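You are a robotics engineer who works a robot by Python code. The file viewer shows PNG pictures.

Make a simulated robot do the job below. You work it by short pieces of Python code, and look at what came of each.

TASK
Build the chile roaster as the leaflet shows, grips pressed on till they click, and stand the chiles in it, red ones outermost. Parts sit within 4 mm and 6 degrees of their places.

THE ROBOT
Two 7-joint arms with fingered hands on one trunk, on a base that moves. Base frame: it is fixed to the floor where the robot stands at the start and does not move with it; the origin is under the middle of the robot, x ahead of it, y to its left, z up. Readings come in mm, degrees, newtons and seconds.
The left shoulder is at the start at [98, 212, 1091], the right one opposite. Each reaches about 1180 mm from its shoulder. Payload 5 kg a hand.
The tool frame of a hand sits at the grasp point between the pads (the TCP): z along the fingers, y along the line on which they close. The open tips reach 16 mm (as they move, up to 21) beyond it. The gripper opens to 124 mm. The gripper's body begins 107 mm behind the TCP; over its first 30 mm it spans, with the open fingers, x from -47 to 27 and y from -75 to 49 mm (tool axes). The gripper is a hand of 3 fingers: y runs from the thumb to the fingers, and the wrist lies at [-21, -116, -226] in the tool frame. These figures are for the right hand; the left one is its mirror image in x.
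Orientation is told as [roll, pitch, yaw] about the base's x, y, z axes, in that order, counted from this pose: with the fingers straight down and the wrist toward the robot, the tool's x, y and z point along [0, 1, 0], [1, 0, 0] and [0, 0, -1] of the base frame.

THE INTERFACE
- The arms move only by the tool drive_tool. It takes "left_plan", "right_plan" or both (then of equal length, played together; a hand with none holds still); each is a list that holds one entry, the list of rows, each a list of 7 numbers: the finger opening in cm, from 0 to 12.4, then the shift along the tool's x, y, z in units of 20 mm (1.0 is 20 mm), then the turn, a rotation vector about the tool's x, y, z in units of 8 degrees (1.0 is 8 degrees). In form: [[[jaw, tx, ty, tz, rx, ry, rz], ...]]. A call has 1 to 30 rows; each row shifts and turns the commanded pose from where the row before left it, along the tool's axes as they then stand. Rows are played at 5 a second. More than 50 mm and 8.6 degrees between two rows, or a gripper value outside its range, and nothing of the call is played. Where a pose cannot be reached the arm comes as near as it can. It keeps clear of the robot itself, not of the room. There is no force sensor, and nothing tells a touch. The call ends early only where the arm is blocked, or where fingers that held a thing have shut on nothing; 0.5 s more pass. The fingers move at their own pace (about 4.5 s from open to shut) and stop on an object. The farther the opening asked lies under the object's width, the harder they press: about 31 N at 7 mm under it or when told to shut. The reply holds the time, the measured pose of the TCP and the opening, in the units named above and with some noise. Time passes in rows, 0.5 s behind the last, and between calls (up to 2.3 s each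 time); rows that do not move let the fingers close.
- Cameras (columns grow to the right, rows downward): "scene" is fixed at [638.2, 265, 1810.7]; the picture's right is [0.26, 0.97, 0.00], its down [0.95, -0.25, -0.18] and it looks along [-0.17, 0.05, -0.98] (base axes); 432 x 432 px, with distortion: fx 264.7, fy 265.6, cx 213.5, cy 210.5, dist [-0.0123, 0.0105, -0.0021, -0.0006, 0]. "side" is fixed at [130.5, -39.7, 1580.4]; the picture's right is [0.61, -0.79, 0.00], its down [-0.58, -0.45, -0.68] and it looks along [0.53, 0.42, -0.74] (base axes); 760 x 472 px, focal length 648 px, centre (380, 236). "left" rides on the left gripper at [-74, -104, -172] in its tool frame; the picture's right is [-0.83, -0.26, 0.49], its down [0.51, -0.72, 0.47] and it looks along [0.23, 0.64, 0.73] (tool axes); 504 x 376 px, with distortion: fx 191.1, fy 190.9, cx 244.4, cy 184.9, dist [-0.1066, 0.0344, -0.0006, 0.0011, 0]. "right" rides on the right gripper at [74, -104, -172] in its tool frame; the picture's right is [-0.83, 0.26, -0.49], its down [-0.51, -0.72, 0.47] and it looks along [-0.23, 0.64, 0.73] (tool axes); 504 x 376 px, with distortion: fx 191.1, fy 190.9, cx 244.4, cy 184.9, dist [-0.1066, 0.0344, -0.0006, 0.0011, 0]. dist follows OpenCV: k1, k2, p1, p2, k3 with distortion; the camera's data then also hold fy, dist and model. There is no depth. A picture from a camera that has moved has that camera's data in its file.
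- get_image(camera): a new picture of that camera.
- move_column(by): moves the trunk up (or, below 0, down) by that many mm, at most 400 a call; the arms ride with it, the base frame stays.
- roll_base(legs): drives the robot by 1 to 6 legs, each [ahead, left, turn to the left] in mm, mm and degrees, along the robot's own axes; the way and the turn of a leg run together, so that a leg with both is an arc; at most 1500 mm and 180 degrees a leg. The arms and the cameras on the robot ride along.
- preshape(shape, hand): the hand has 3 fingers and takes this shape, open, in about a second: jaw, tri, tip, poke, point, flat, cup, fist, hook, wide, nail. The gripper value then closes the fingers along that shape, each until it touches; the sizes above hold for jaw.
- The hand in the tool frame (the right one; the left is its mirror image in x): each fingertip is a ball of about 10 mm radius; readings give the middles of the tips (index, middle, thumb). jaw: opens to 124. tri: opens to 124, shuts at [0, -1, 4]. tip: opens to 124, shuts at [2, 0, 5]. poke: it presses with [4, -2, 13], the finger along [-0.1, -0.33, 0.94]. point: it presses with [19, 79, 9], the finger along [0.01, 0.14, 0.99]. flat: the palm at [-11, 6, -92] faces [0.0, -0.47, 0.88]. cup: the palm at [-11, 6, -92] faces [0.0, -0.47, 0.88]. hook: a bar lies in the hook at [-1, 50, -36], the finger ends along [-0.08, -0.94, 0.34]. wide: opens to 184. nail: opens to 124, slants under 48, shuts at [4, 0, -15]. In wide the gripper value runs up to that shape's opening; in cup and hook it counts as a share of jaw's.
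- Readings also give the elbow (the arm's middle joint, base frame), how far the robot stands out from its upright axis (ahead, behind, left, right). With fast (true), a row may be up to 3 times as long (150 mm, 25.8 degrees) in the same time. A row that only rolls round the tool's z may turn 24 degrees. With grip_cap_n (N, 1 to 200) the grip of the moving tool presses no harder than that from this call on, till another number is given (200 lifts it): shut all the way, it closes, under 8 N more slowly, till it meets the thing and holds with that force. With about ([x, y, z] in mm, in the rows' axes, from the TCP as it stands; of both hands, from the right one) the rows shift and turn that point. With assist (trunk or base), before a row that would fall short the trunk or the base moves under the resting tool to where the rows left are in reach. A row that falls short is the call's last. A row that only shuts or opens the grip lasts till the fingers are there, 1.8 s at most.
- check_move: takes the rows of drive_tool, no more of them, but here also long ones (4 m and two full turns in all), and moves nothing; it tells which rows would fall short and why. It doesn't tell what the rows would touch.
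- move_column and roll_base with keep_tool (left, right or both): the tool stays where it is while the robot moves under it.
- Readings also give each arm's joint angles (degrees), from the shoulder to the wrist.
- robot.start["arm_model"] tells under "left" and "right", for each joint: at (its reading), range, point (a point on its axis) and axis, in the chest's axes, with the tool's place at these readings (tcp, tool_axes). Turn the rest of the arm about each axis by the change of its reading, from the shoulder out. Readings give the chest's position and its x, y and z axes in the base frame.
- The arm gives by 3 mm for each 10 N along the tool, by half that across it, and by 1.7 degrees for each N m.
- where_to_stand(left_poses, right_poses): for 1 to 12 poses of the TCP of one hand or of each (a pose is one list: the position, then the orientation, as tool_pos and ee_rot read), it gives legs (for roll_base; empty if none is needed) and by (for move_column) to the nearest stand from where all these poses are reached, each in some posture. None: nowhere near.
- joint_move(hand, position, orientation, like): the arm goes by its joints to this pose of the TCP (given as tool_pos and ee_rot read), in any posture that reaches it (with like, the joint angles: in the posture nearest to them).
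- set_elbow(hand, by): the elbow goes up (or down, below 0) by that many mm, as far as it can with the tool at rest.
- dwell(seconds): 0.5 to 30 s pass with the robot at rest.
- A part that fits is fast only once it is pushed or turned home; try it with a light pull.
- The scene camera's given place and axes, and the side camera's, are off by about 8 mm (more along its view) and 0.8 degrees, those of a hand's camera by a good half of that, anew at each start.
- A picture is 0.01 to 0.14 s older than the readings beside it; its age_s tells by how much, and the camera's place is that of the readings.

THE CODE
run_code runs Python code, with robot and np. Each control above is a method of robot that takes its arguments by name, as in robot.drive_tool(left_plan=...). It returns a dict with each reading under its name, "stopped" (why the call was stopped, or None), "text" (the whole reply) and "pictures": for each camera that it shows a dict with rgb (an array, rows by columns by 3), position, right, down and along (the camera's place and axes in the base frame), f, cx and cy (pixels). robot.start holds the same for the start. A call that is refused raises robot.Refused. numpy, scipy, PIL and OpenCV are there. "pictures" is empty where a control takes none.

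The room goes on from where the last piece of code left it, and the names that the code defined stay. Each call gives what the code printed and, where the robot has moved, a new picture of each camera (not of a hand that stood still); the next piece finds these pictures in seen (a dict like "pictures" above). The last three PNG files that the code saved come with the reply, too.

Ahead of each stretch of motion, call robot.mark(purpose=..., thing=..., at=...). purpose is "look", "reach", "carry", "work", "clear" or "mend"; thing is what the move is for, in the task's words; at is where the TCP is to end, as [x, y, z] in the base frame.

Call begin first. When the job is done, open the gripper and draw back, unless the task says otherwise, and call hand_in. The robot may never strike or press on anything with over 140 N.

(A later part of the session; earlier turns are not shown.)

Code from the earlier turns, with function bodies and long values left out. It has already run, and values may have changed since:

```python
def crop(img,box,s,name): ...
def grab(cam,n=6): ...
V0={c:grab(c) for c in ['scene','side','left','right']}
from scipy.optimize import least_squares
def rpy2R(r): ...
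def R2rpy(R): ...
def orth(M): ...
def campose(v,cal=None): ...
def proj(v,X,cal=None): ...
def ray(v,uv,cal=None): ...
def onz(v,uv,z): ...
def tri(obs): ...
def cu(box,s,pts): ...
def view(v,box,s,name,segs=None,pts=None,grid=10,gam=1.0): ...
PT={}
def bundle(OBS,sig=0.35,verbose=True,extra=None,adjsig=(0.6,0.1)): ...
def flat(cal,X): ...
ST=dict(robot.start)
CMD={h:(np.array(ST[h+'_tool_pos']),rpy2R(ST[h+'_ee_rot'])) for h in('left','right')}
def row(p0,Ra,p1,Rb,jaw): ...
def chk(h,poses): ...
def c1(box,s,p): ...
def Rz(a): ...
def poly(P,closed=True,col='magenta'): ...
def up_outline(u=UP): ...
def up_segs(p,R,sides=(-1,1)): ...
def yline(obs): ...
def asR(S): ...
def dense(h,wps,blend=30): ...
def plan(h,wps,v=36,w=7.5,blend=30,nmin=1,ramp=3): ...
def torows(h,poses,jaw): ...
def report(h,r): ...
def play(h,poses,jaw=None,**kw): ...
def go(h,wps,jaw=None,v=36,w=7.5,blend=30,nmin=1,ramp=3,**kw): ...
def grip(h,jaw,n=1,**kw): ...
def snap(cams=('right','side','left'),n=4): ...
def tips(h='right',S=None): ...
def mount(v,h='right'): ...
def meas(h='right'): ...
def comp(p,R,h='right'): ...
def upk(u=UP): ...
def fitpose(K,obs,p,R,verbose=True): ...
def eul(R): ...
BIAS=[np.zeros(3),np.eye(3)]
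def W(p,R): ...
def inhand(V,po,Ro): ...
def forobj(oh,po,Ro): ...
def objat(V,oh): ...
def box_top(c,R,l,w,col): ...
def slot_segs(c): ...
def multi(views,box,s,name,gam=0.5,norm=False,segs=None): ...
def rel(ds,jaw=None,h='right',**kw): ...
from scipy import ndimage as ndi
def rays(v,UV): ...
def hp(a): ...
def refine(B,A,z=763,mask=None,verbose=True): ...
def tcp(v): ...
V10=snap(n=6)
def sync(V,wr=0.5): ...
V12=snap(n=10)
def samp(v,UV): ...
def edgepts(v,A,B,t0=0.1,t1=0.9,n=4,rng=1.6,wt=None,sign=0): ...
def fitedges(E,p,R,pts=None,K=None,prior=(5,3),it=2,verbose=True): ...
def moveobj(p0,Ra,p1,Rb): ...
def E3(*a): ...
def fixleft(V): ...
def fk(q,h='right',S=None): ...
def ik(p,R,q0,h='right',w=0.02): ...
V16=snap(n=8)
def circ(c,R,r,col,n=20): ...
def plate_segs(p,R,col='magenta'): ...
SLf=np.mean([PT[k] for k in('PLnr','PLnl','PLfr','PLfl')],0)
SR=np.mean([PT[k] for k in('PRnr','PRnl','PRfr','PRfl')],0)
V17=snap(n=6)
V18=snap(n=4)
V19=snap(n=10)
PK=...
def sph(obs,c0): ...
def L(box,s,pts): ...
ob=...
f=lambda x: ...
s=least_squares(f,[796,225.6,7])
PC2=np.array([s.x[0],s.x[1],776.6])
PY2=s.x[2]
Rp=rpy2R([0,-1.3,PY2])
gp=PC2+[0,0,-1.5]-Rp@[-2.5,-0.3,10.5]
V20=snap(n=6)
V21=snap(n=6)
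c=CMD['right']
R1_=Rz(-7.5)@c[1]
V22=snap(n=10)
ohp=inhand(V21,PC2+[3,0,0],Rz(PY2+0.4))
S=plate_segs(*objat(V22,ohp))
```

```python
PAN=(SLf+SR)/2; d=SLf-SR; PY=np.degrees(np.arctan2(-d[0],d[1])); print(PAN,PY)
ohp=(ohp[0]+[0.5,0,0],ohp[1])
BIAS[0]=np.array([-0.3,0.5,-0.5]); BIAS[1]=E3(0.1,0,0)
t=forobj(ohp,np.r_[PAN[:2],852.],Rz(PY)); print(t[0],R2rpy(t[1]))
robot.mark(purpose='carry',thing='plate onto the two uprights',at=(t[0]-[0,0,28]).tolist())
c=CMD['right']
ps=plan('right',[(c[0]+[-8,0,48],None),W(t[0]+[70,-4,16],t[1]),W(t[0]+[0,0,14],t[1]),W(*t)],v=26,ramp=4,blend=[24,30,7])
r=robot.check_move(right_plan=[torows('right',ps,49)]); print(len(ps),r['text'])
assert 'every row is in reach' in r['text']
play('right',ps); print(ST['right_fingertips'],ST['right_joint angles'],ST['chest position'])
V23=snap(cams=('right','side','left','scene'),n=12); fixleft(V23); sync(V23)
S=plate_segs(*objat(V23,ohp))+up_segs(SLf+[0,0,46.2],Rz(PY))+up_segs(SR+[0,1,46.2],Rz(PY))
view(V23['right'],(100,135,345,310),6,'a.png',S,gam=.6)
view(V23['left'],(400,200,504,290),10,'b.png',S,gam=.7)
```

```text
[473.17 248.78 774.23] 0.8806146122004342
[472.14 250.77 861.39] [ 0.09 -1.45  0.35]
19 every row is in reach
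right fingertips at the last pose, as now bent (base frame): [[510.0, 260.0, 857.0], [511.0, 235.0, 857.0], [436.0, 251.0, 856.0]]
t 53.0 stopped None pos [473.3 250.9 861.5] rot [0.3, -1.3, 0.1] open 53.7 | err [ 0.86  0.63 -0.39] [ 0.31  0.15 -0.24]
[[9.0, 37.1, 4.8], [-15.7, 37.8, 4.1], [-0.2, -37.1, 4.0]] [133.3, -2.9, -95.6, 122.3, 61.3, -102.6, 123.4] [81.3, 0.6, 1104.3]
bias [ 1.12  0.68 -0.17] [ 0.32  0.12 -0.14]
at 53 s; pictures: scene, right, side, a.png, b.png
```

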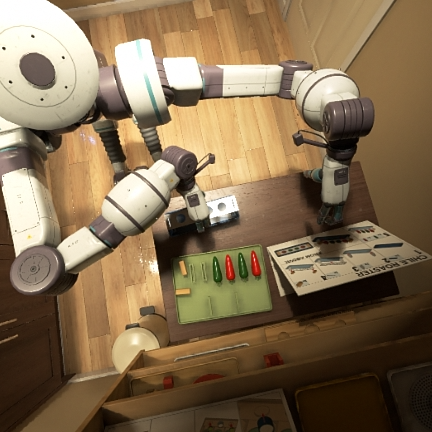

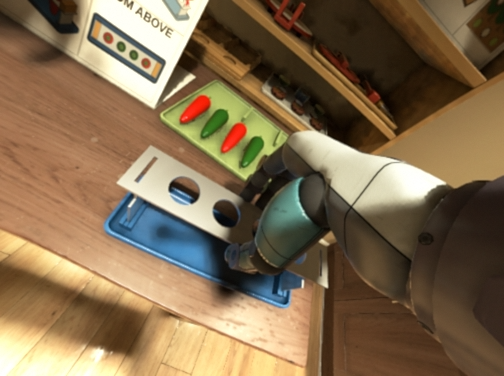

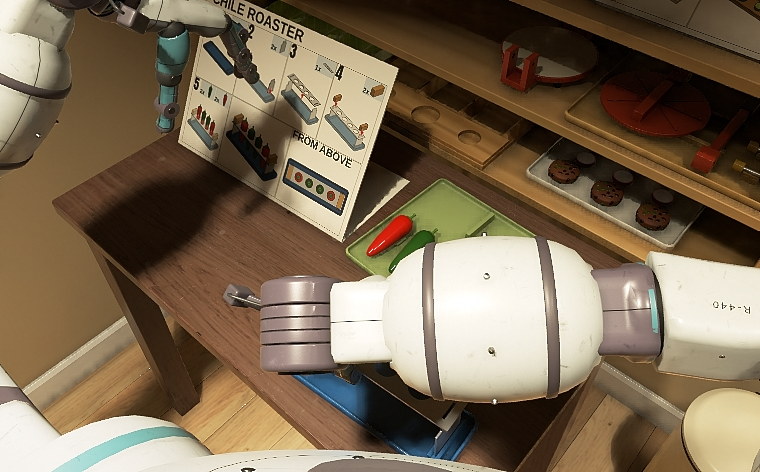

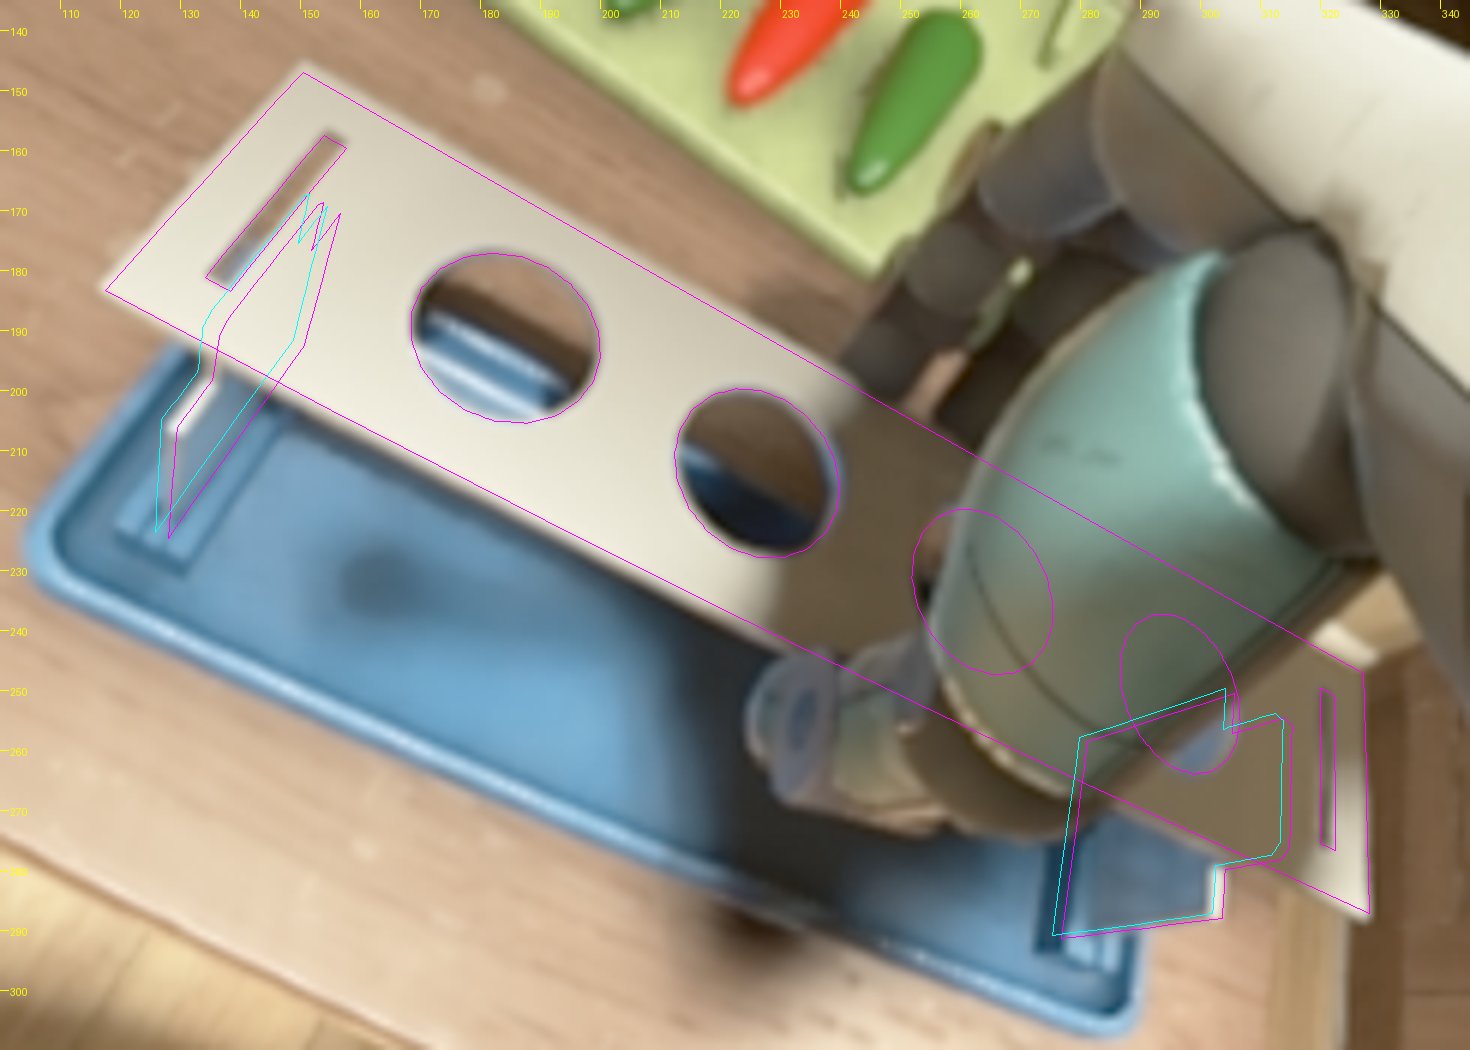

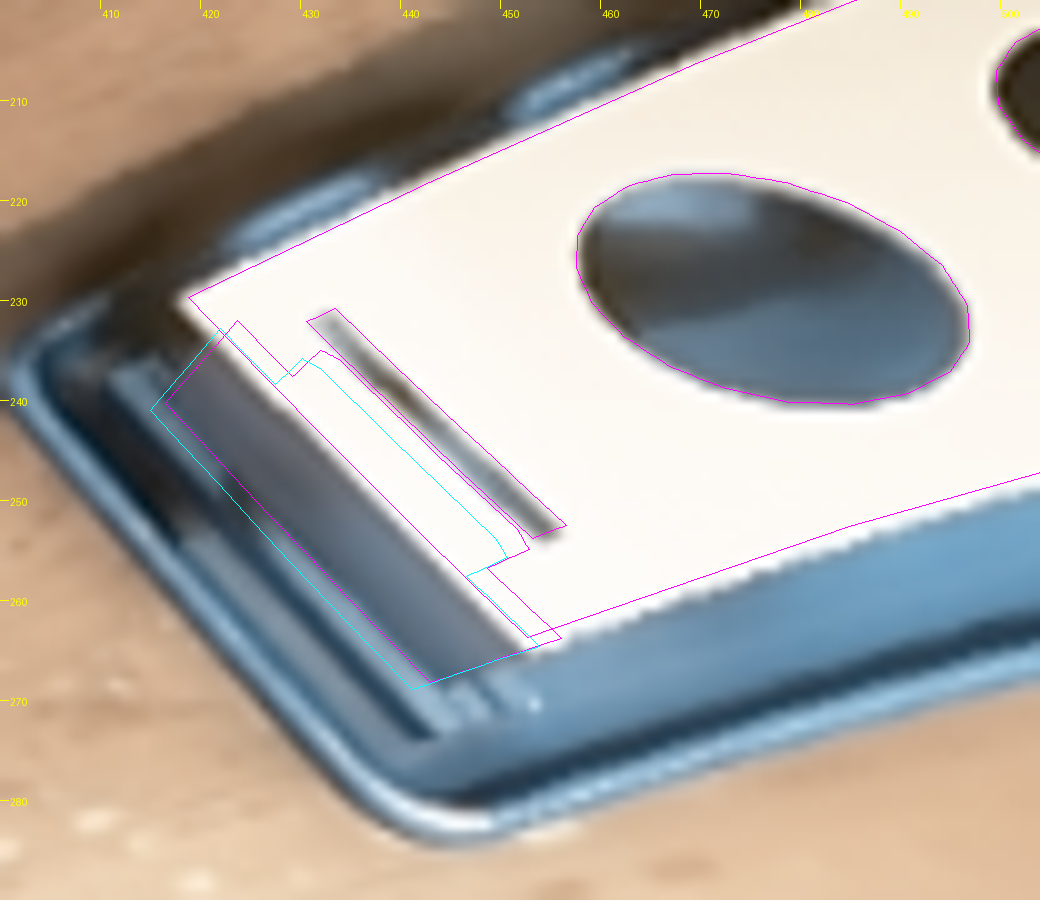

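```python
def shift(A,B,box):
    a=np.log(np.asarray(A['rgb'],float).mean(2)+8); b=np.log(np.asarray(B['rgb'],float).mean(2)+8)
    a=a-ndi.gaussian_filter(a,4); b=b-ndi.gaussian_filter(b,4)
    yy,xx=np.mgrid[box[1]:box[3],box[0]:box[2]]; sb=ndi.spline_filter(b)
    best=None
    f=lambda x:(ndi.map_coordinates(sb,[yy+x[1],xx+x[0]],prefilter=False)*x[2]+x[3]-a[yy,xx]).ravel()
    g=min(((np.abs(f([i,j,1,0])).sum(),i,j) for i in range(-4,5) for j in range(-4,5)))
    return least_squares(f,[g[1]+.01,g[2]+.01,1,0],loss='soft_l1',f_scale=.05).x[:2]
for V in (V12,V16,V22,V23): print(shift(V0['left'],V['left'],(400,272,460,292)),shift(V0['left'],V['left'],(300,180,340,215)),shift(V0['side'],V['side'],(270,355,290,375)))
S=plate_segs(*objat(V23,ohp))+up_segs(SLf+[0,0,46.2],Rz(PY))+up_segs(SR+[0,1,46.2],Rz(PY))+slot_segs(SLf)+slot_segs(SR)
multi([V23['right'],V23['right']],[(110,142,165,235),(268,235,335,305)],12,'a.png',gam=.8)
multi([V23['side'],V23['side']],(410,395,475,465),11,'b.png',gam=.45,segs=[S,None])
multi([V23['right'],V23['right']],[(110,142,165,235),(268,235,335,305)],12,'c.png',gam=.8,segs=[S,S])
```

```text
[0.11 0.02] [ 0.04 -0.01] [0.02 0.02]
[0.06 0.07] [0.01 0.03] [0.04 0.03]
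[0.15 0.09] [0.04 0.02] [0.04 0.03]
[0.09 0.03] [0.01 0.  ] [-6.98 -2.69]
at 53 s; pictures: a.png, b.png, c.png
```

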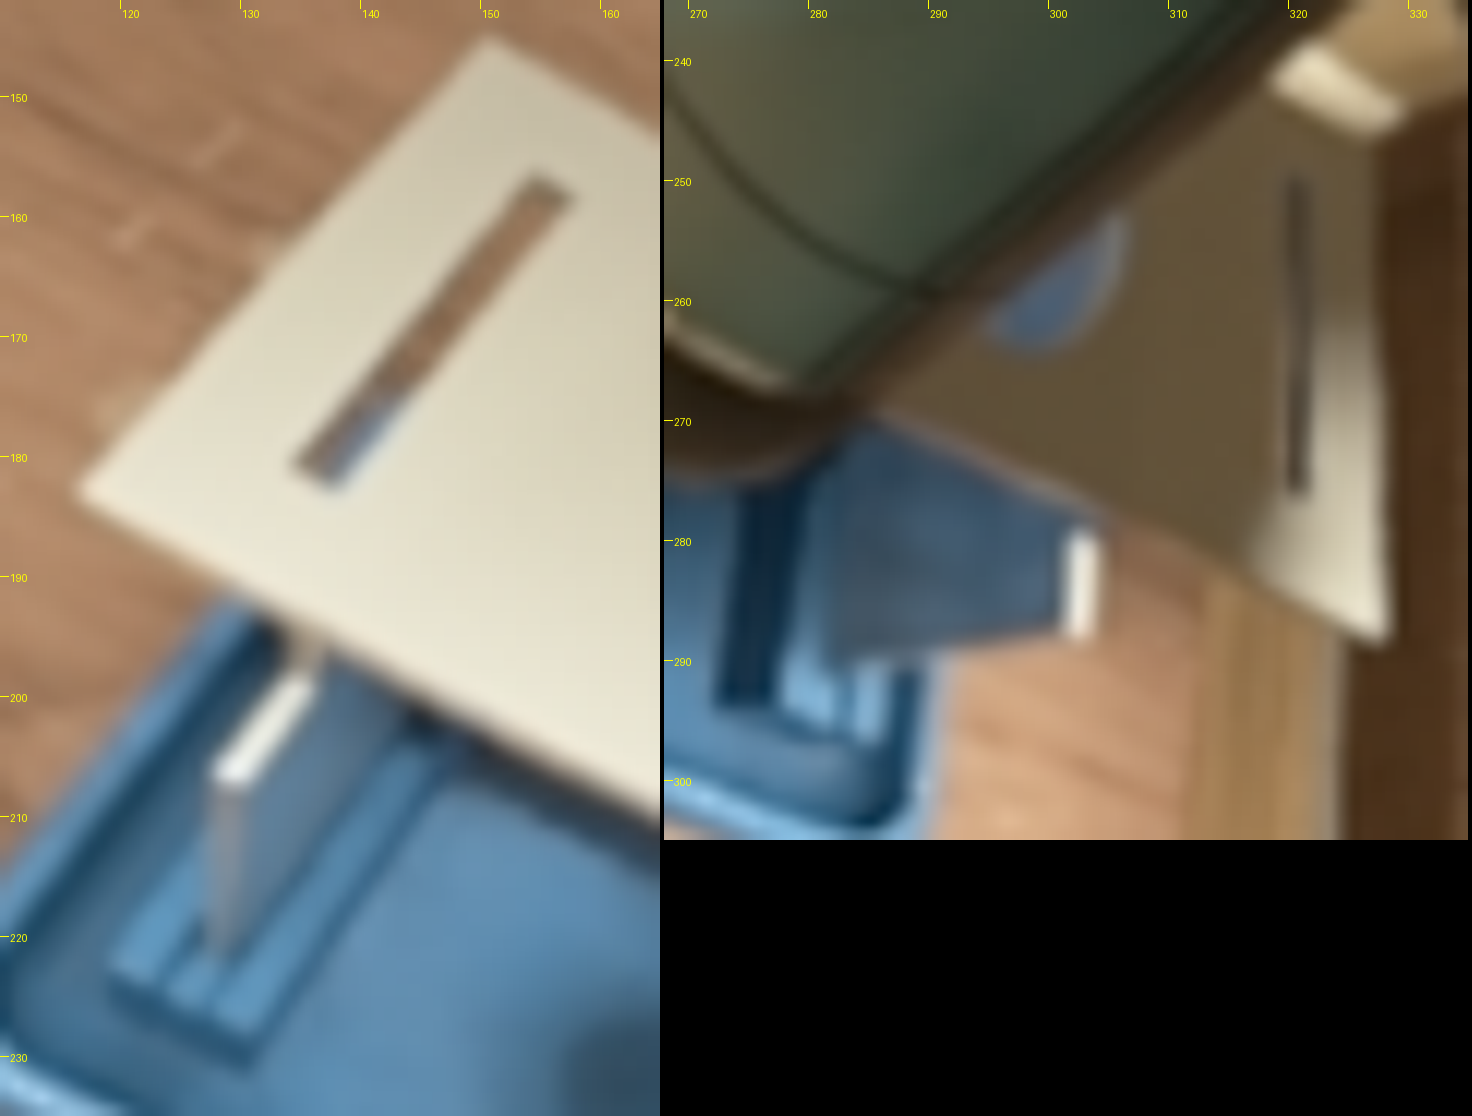

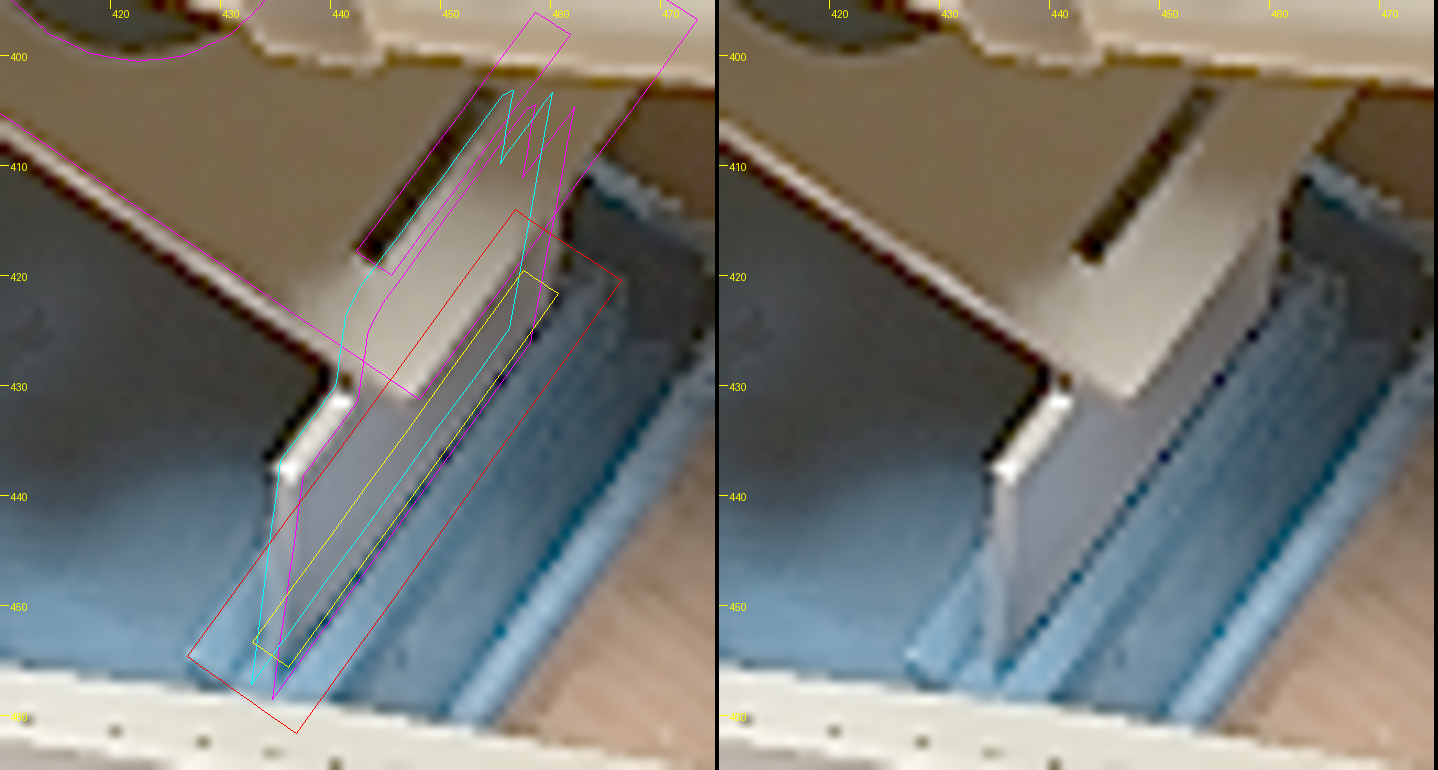

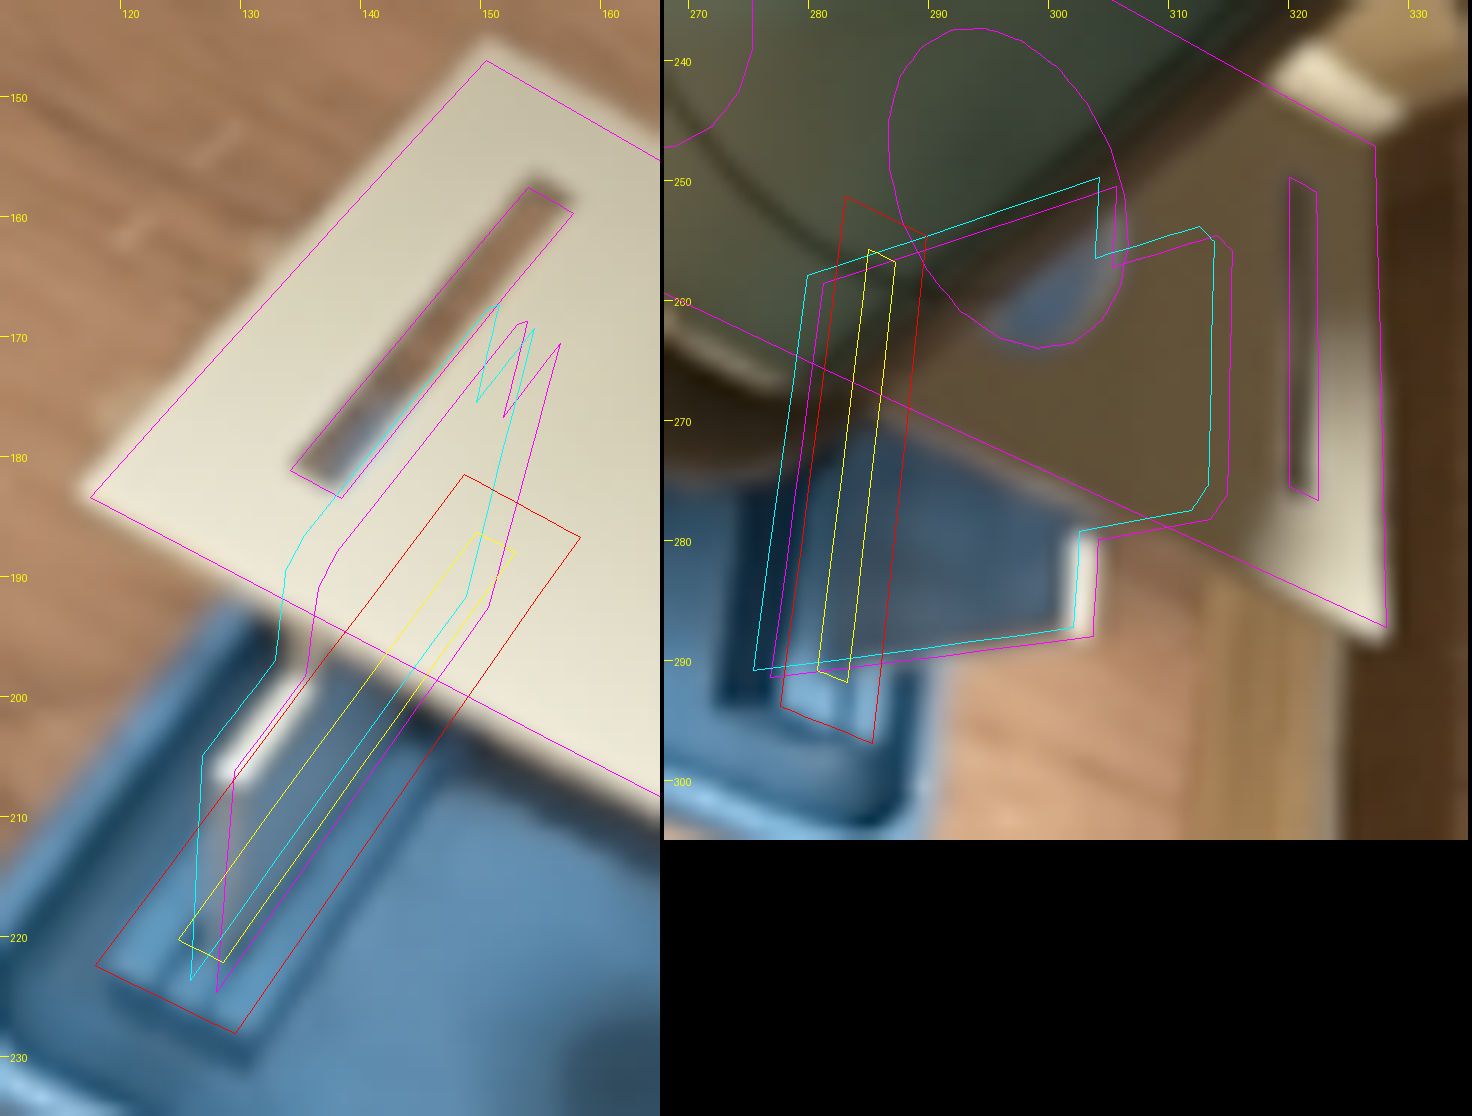

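```python
vr,vs,vl=V23['right'],V23['side'],V23['left']
oL=[(vr,cu((110,142),12,dict(sn=(229,782),inn=(302,681)))),(V16['left'],cu((405,220),10,dict(sn=(504,446),inn=(435,381),sf=(176,124),tf=(270,158),tn=(464,347)))),(V16['side'],cu((280,295),10,dict(sn=(95,417),inn=(147,366),tn=(146,272),tf=(293,127),sf=(364,147))))]
oR=[(vr,cu((268,235),12,dict(sn=(416,638),inn=(418,535)))),(V16['side'],cu((425,395),10,dict(sn=(110,431),inn=(162,364),tn=(182,276),tf=(317,90),sf=(362,91)))),(V10['right'],cu((0,180),10,dict(sf=(215,692),inf=(42,660))))]
oP=[(vr,cu((110,142),12,dict(SLn=(314,476),SLf=(555,184),A=(74,490),B=(487,35)))),(vr,cu((268,235),12,dict(SRn=(637,497),SRf=(635,177),D=(725,645),C=(714,135)))),(vl,cu((400,200),10,dict(SLn=(551,536),SLf=(322,316),B=(179,294),A=(535,657)))),(vs,cu((410,395),11,dict(SRn=(367,259),D=(408,398))))]
oS=cu((110,142),12,dict(PLnl=(106,968),PLnr=(250,1038))); oS.update(cu((268,235),12,dict(PRnl=(115,707),PRnr=(216,745)))); oS.update(cu((100,135),6,dict(T3=(487,90))))
def solveplate(oP,oS,vr,oLr=None,oRr=None,z0=852):
    def f(x,det=False):
        p=np.r_[PAN[:2],z0]+x[:3]; R=E3(*x[3:6])@Rz(PY); vr['adj']=x[6:12]
        w,l,sl,sy=28.5+x[12],135+x[13],18+x[14],122.1+x[15]
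        K=dict(A=[-w,l,0],B=[w,l,0],C=[w,-l,0],D=[-w,-l,0],SLn=[-sl,sy,0],SLf=[sl,sy,0],SRn=[-sl,-sy,0],SRf=[sl,-sy,0])
        uw,tw,th=28.4+x[21],17+x[22],19.5+x[23]
        r=[]
        def add(obs,K,p,R):
            for v,o in obs:
                e=proj(v,np.array([K[k] for k in o])@R.T+p)-np.array(list(o.values())); r.append(e.ravel()/0.3)
                if det: print(v['cam'],dict(zip(o,e.round(1).tolist())))
        KU=dict(sn=[-uw,0,0],sf=[uw,0,0],inn=[-tw,0,0],inf=[tw,0,0],tn=[-tw+1.5,0,th],tf=[tw-1.5,0,th])
        pl=SLf+[x[16],x[17],46.2+x[20]]; pr=SR+[x[18],x[19],46.2+x[20]]; Rl=E3(x[24],0,PY+x[26]); Rr=E3(x[25],0,PY+x[27])
        add(oP,K,p,R); add(oLr or oL,KU,pl,Rl); add(oRr or oR,KU,pr,Rr); add([(vr,oS)],PT,np.zeros(3),np.eye(3))
        r.append(x[6:]/np.array([.8,.8,.8,.08,.08,.08,1,1,1,.2,1,2,1,2,1,1,1,1,1,1,.5,.5]))
        if det:
            print('plate',p,eul(R),'dims',w,l,sl,sy,uw,tw,th,'adj',x[6:12],'lean',x[24:])
            print('L slot',p+R@[0,sy,0],'tab',pl+Rl@[0,0,th]); print('R slot',p+R@[0,-sy,0],'tab',pr+Rr@[0,0,th])
            return p,R,pl+Rl@[0,0,th],pr+Rr@[0,0,th]
        return np.concatenate(r)
    s=least_squares(f,np.zeros(28),loss='soft_l1',f_scale=1.5); print('sd',np.sqrt(np.diag(np.linalg.inv(s.jac.T@s.jac)))[[0,1,2,3,4,5,16,17,18,19,20]])
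    return f(s.x,True)
pp,Rpl,TL,TR=solveplate(oP,oS,vr)
```

```text
sd [0.17 0.16 0.34 0.12 0.48 0.07 0.14 0.18 0.16 0.14 0.27]
right {'SLn': [-0.0, -0.1], 'SLf': [-0.1, 0.0], 'A': [-0.2, 0.2], 'B': [0.2, -0.1]}
right {'SRn': [0.2, -0.3], 'SRf': [0.3, 0.3], 'D': [-0.1, -0.6], 'C': [-0.1, 0.2]}
left {'SLn': [0.3, 0.1], 'SLf': [-0.3, -0.0], 'B': [-0.1, 0.1], 'A': [0.0, -0.5]}
side {'SRn': [-0.3, -0.1], 'D': [0.1, 0.5]}
right {'sn': [-0.1, -0.1], 'inn': [-0.2, 0.3]}
left {'sn': [-0.1, 0.1], 'inn': [-0.6, -0.4], 'sf': [-0.2, 0.0], 'tf': [-0.1, 0.1], 'tn': [0.1, -0.1]}
side {'sn': [-0.0, 0.5], 'inn': [0.2, 0.1], 'tn': [-0.5, 0.7], 'tf': [0.3, -0.1], 'sf': [0.3, 0.2]}
right {'sn': [-0.2, -0.4], 'inn': [0.0, 0.1]}
side {'sn': [0.2, -0.2], 'inn': [0.0, -0.4], 'tn': [-0.2, 0.2], 'tf': [0.3, -0.6], 'sf': [-0.2, -0.6]}
right {'sf': [-0.1, 0.1], 'inf': [-1.4, -0.2]}
right {'PLnl': [0.1, 0.0], 'PLnr': [-0.2, -0.2], 'PRnl': [0.4, 0.0], 'PRnr': [-0.2, 0.4], 'T3': [0.3, 0.0]}
plate [474.57 250.2  853.87] [ 0.72 -0.04  0.96] dims 29.328936182379017 135.12063449954871 18.264016763731647 122.03822802674014 28.659106802677357 17.507468069711486 19.749282978725045 adj [-0.27  0.95  0.18 -0.    0.    0.03] lean [-0.09  0.12  0.25  0.6 ]
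L slot [472.52 372.21 855.41] tab [471.25 370.81 838.77]
R slot [476.63 128.19 852.33] tab [475.73 128.29 838.67]
at 53 s; pictures: none, as the robot has not moved
```

```python
t=moveobj(pp,Rpl,pp+[-1.08,0.0,-8.7],Rz(0.09)@Rpl)
go('right',[t],v=4,ramp=2)
V24=snap(n=12); fixleft(V24)
boxes=[(110,142,165,235),(268,235,335,305)]
multi([V24['right'],V24['right']],boxes,12,'a.png',gam=.8)
multi([V24['side'],V24['left']],[(410,395,475,465),(400,200,480,290)],10,'b.png',gam=.6)
print('left cam plate',shift(V23['left'],V24['left'],(428,212,502,248)),'static',shift(V23['left'],V24['left'],(400,272,460,292)))
print('side plate',shift(V23['side'],V24['side'],(438,405,456,423)))
print('hand plate',shift(V23['right'],V24['right'],(128,152,162,186)),shift(V23['right'],V24['right'],(317,247,331,282)))
for v,X in((vl,[472.5,372.2,855.4]),(vs,[476.6,128.2,852.3])):
    J=(proj(v,np.array(X)+np.eye(3))-proj(v,X)).T; print(J,J@[-1.08,0,-8.7])
```

```text
t 54.1 stopped None pos [471.7 249.1 851.6] rot [0.3, -1.3, 0.1] open 53.7 | err [ 0.34 -1.17 -1.59] [ 0.31  0.15 -0.33]
left cam plate [-0.97  2.71] static [-0.01 -0.  ]
side plate [-0.62  5.26]
hand plate [-0.18 -0.07] [ 0.02 -0.57]
[[-0.62 -0.71  0.22]
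 [-0.61  0.29 -0.15]] [-1.21  1.97]
[[ 0.46 -0.69  0.06]
 [-0.6  -0.47 -0.39]] [-1.04  4.05]
at 54 s; pictures: scene, right, side, a.png, b.png
```

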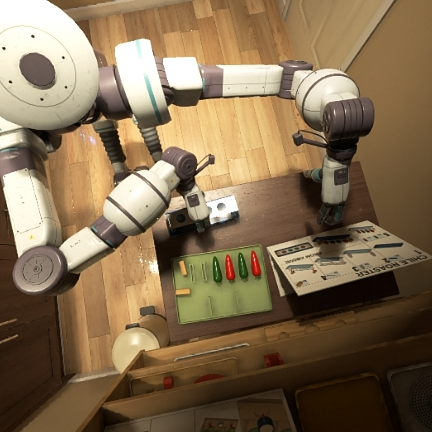

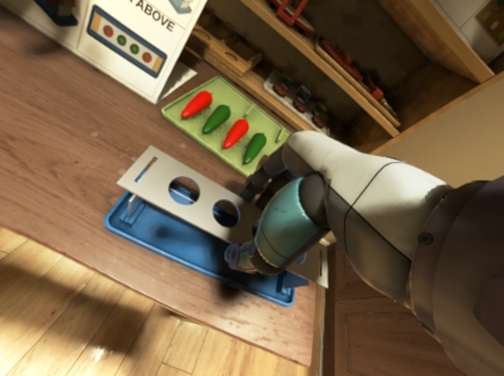

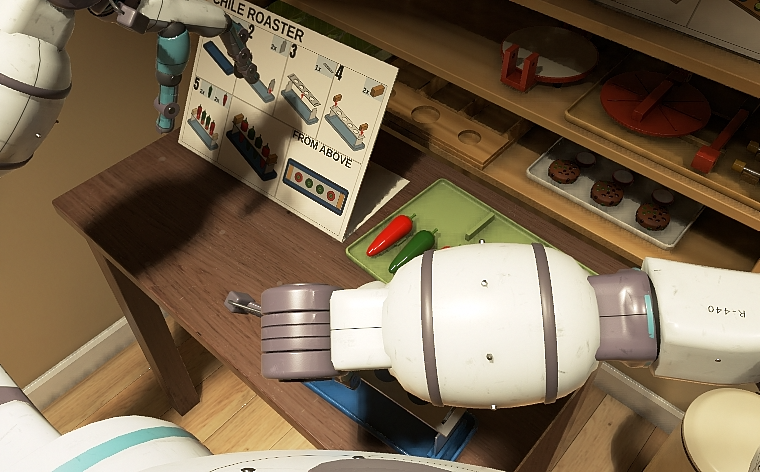

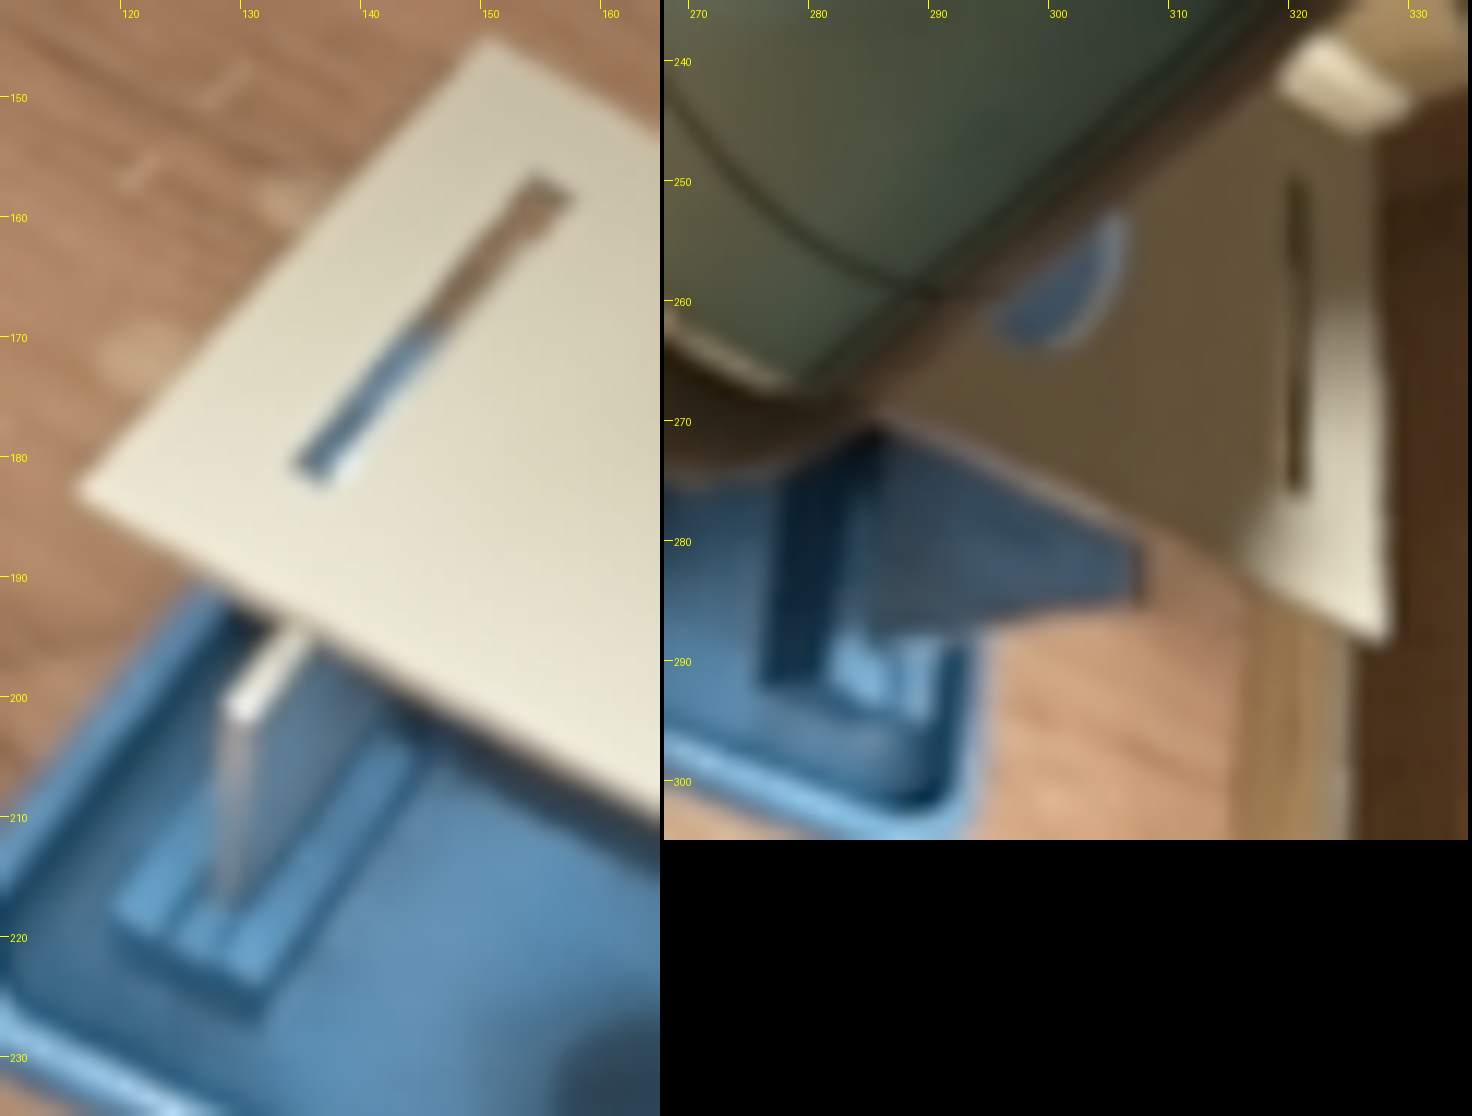

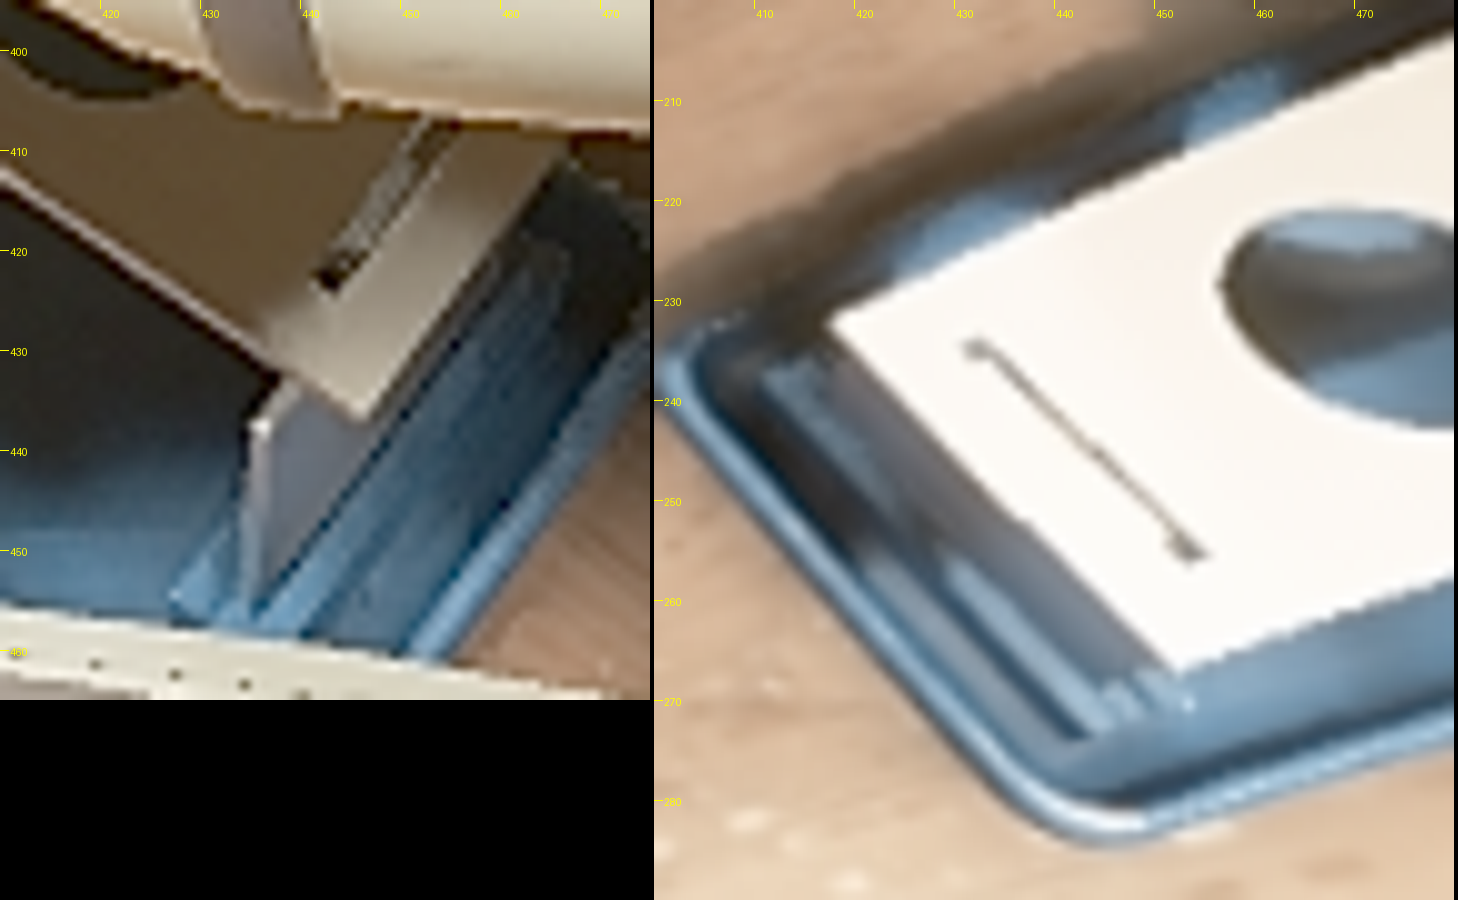

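```python
vr,vs,vl=V24['right'],V24['side'],V24['left']
oL2=oL+[(vr,cu((110,142),12,dict(sn=(237,720))))]
oR2=oR+[(vr,cu((268,235),12,dict(sn=(477,607))))]
oP2=[(vr,oP[0][1]),(vr,oP[1][1]),(vl,cu((400,200),10,dict(SLn=(539,560),SLf=(314,342),B=(172,319),A=(524,677)))),(vs,cu((410,395),10,dict(SRn=(320,287),D=(362,418))))]
oS2=cu((110,142),12,dict(PLnl=(108,909),PLnr=(260,987))); oS2.update(cu((268,235),12,dict(PRnl=(165,683),PRnr=(267,724))))
pp,Rpl,TL,TR=solveplate(oP2,oS2,vr,oL2,oR2,z0=844)
def ups(): return up_segs(TL-[0,0,20],Rz(PY))+up_segs(TR-[0,0,20],Rz(PY))
S=plate_segs(pp,Rpl,'yellow')+ups()
multi([vs,vl],[(435,400,465,440),(422,226,462,266)],20,'a.png',gam=.7,segs=[S,S])
multi([vs,vl],[(435,400,465,440),(422,226,462,266)],20,'b.png',gam=.7)
```

```text
sd [0.17 0.16 0.35 0.12 0.48 0.07 0.13 0.17 0.14 0.13 0.24]
right {'SLn': [-0.1, -0.1], 'SLf': [-0.1, 0.1], 'A': [-0.4, 0.2], 'B': [0.1, -0.0]}
right {'SRn': [0.2, -0.3], 'SRf': [0.2, 0.2], 'D': [0.0, -0.5], 'C': [-0.2, 0.1]}
left {'SLn': [0.3, -0.1], 'SLf': [-0.2, -0.2], 'B': [0.1, 0.0], 'A': [-0.1, -0.5]}
side {'SRn': [-0.0, 0.1], 'D': [-0.1, 0.3]}
right {'sn': [-0.1, 0.0], 'inn': [-0.2, 0.3]}
left {'sn': [-0.0, 0.2], 'inn': [-0.6, -0.4], 'sf': [-0.2, -0.0], 'tf': [-0.1, 0.1], 'tn': [0.1, -0.1]}
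side {'sn': [-0.0, 0.6], 'inn': [0.2, 0.2], 'tn': [-0.5, 0.7], 'tf': [0.3, -0.1], 'sf': [0.3, 0.2]}
right {'sn': [0.1, -0.3]}
right {'sn': [-0.2, -0.3], 'inn': [0.1, 0.1]}
side {'sn': [0.2, -0.1], 'inn': [0.0, -0.4], 'tn': [-0.2, 0.2], 'tf': [0.3, -0.6], 'sf': [-0.1, -0.6]}
right {'sf': [-0.0, 0.1], 'inf': [-1.5, -0.2]}
right {'sn': [-0.1, -0.1]}
right {'PLnl': [0.4, 0.6], 'PLnr': [-0.3, -0.1], 'PRnl': [0.4, 0.1], 'PRnr': [-0.2, 0.3]}
plate [472.87 249.67 843.52] [0.66 0.26 0.9 ] dims 29.50250007822388 135.292908247427 18.36887588060593 122.0484990132468 28.70790999080662 17.49207796939195 19.775867324361442 adj [-1.12  1.15  0.07 -0.01  0.05  0.07] lean [-0.13  0.09  0.27  0.64]
L slot [470.96 371.7  844.93] tab [471.21 370.82 838.79]
R slot [474.78 127.64 842.1 ] tab [475.7  128.28 838.7 ]
at 54 s; pictures: a.png, b.png
```

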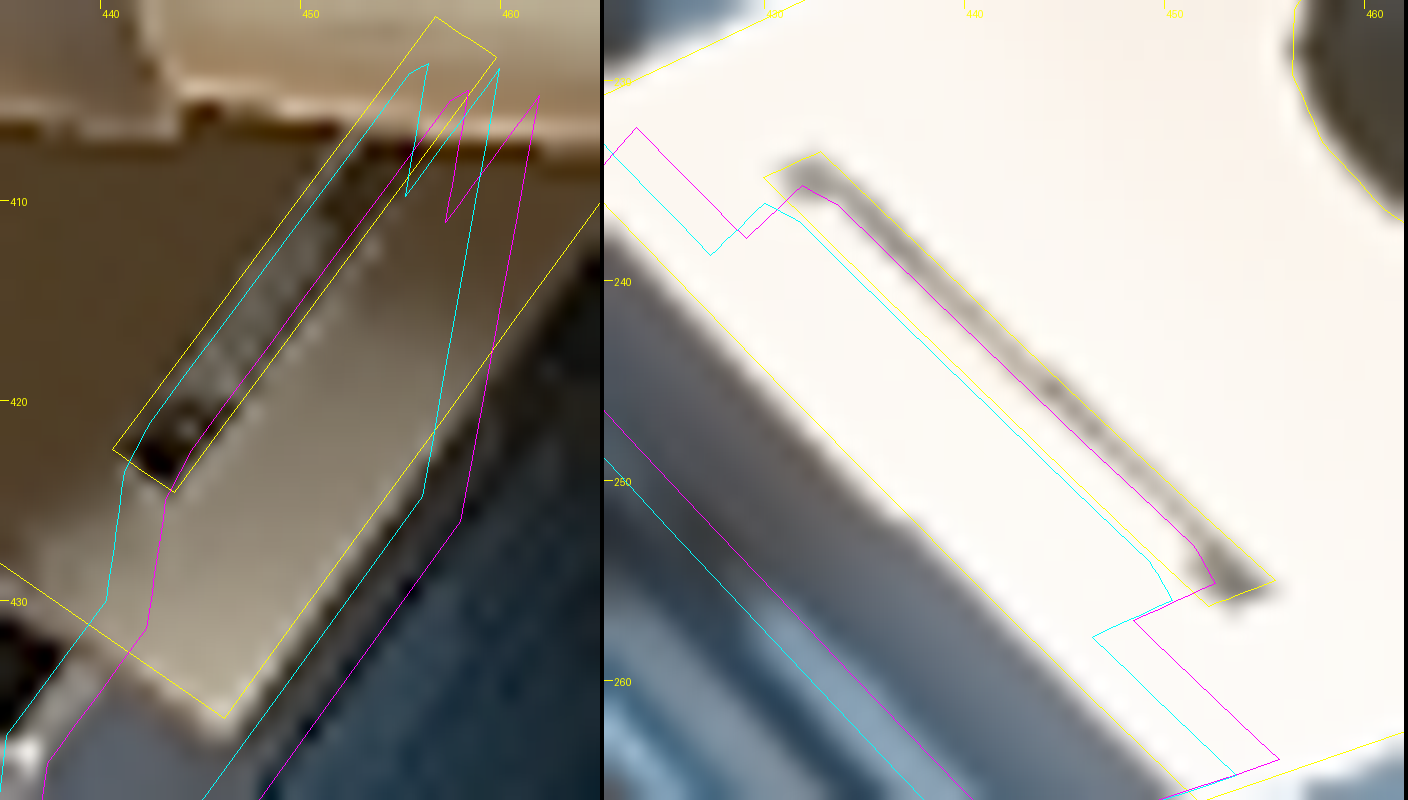

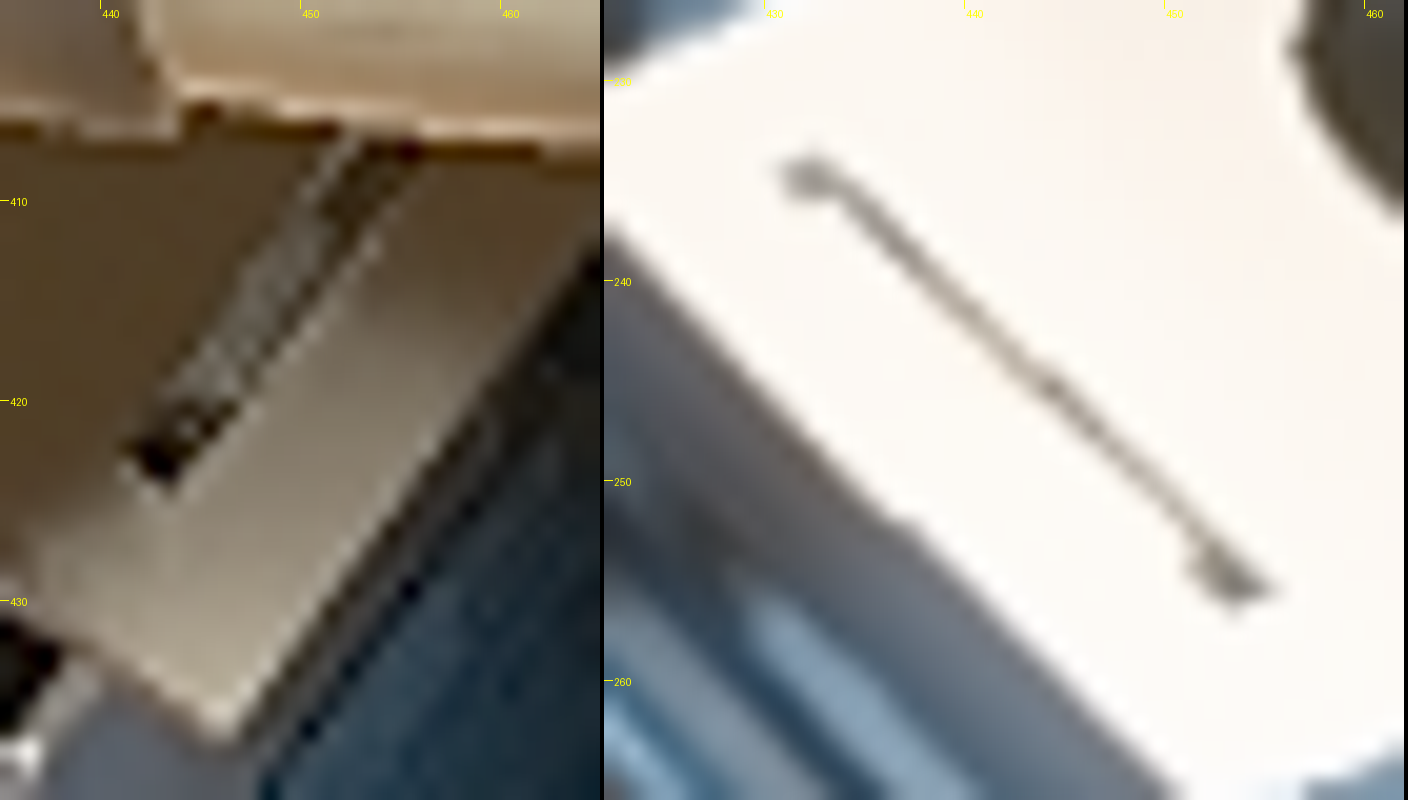

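```python
rel([[0.6,0.55,0],[0.6,0.55,-1.1],[0.6,0.55,-2.1],[0.5,-0.7,-2.4],[0.5,-0.8,-3.5],[0.5,-0.8,-5.5],[0.5,-0.8,-7.5]])
V25=snap(n=8); fixleft(V25); print(ST['right_fingertips'])
print('hand plate',shift(V24['right'],V25['right'],(112,176,124,190)),shift(V24['right'],V25['right'],(165,172,204,210)),shift(V24['right'],V25['right'],(323,280,332,292)))
multi([V25['right'],V25['right']],boxes,12,'a.png',gam=.8)
multi([V25['side'],V25['left']],[(425,400,470,455),(412,222,462,275)],15,'b.png',gam=.7,segs=[ups(),ups()])
```

```text
t 55.7 stopped None pos [472.7 250.4 844.7] rot [0.3, -1.3, 0.2] open 53.7 | err [ 0.84  0.93 -0.99] [ 0.31  0.15 -0.23]
[[9.0, 37.1, 4.8], [-15.7, 37.8, 4.1], [-0.2, -37.1, 4.0]]
hand plate [ 0.02 -0.72] [ 0.48 -0.85] [-0.8   0.02]
at 56 s; pictures: scene, right, side, a.png, b.png
```

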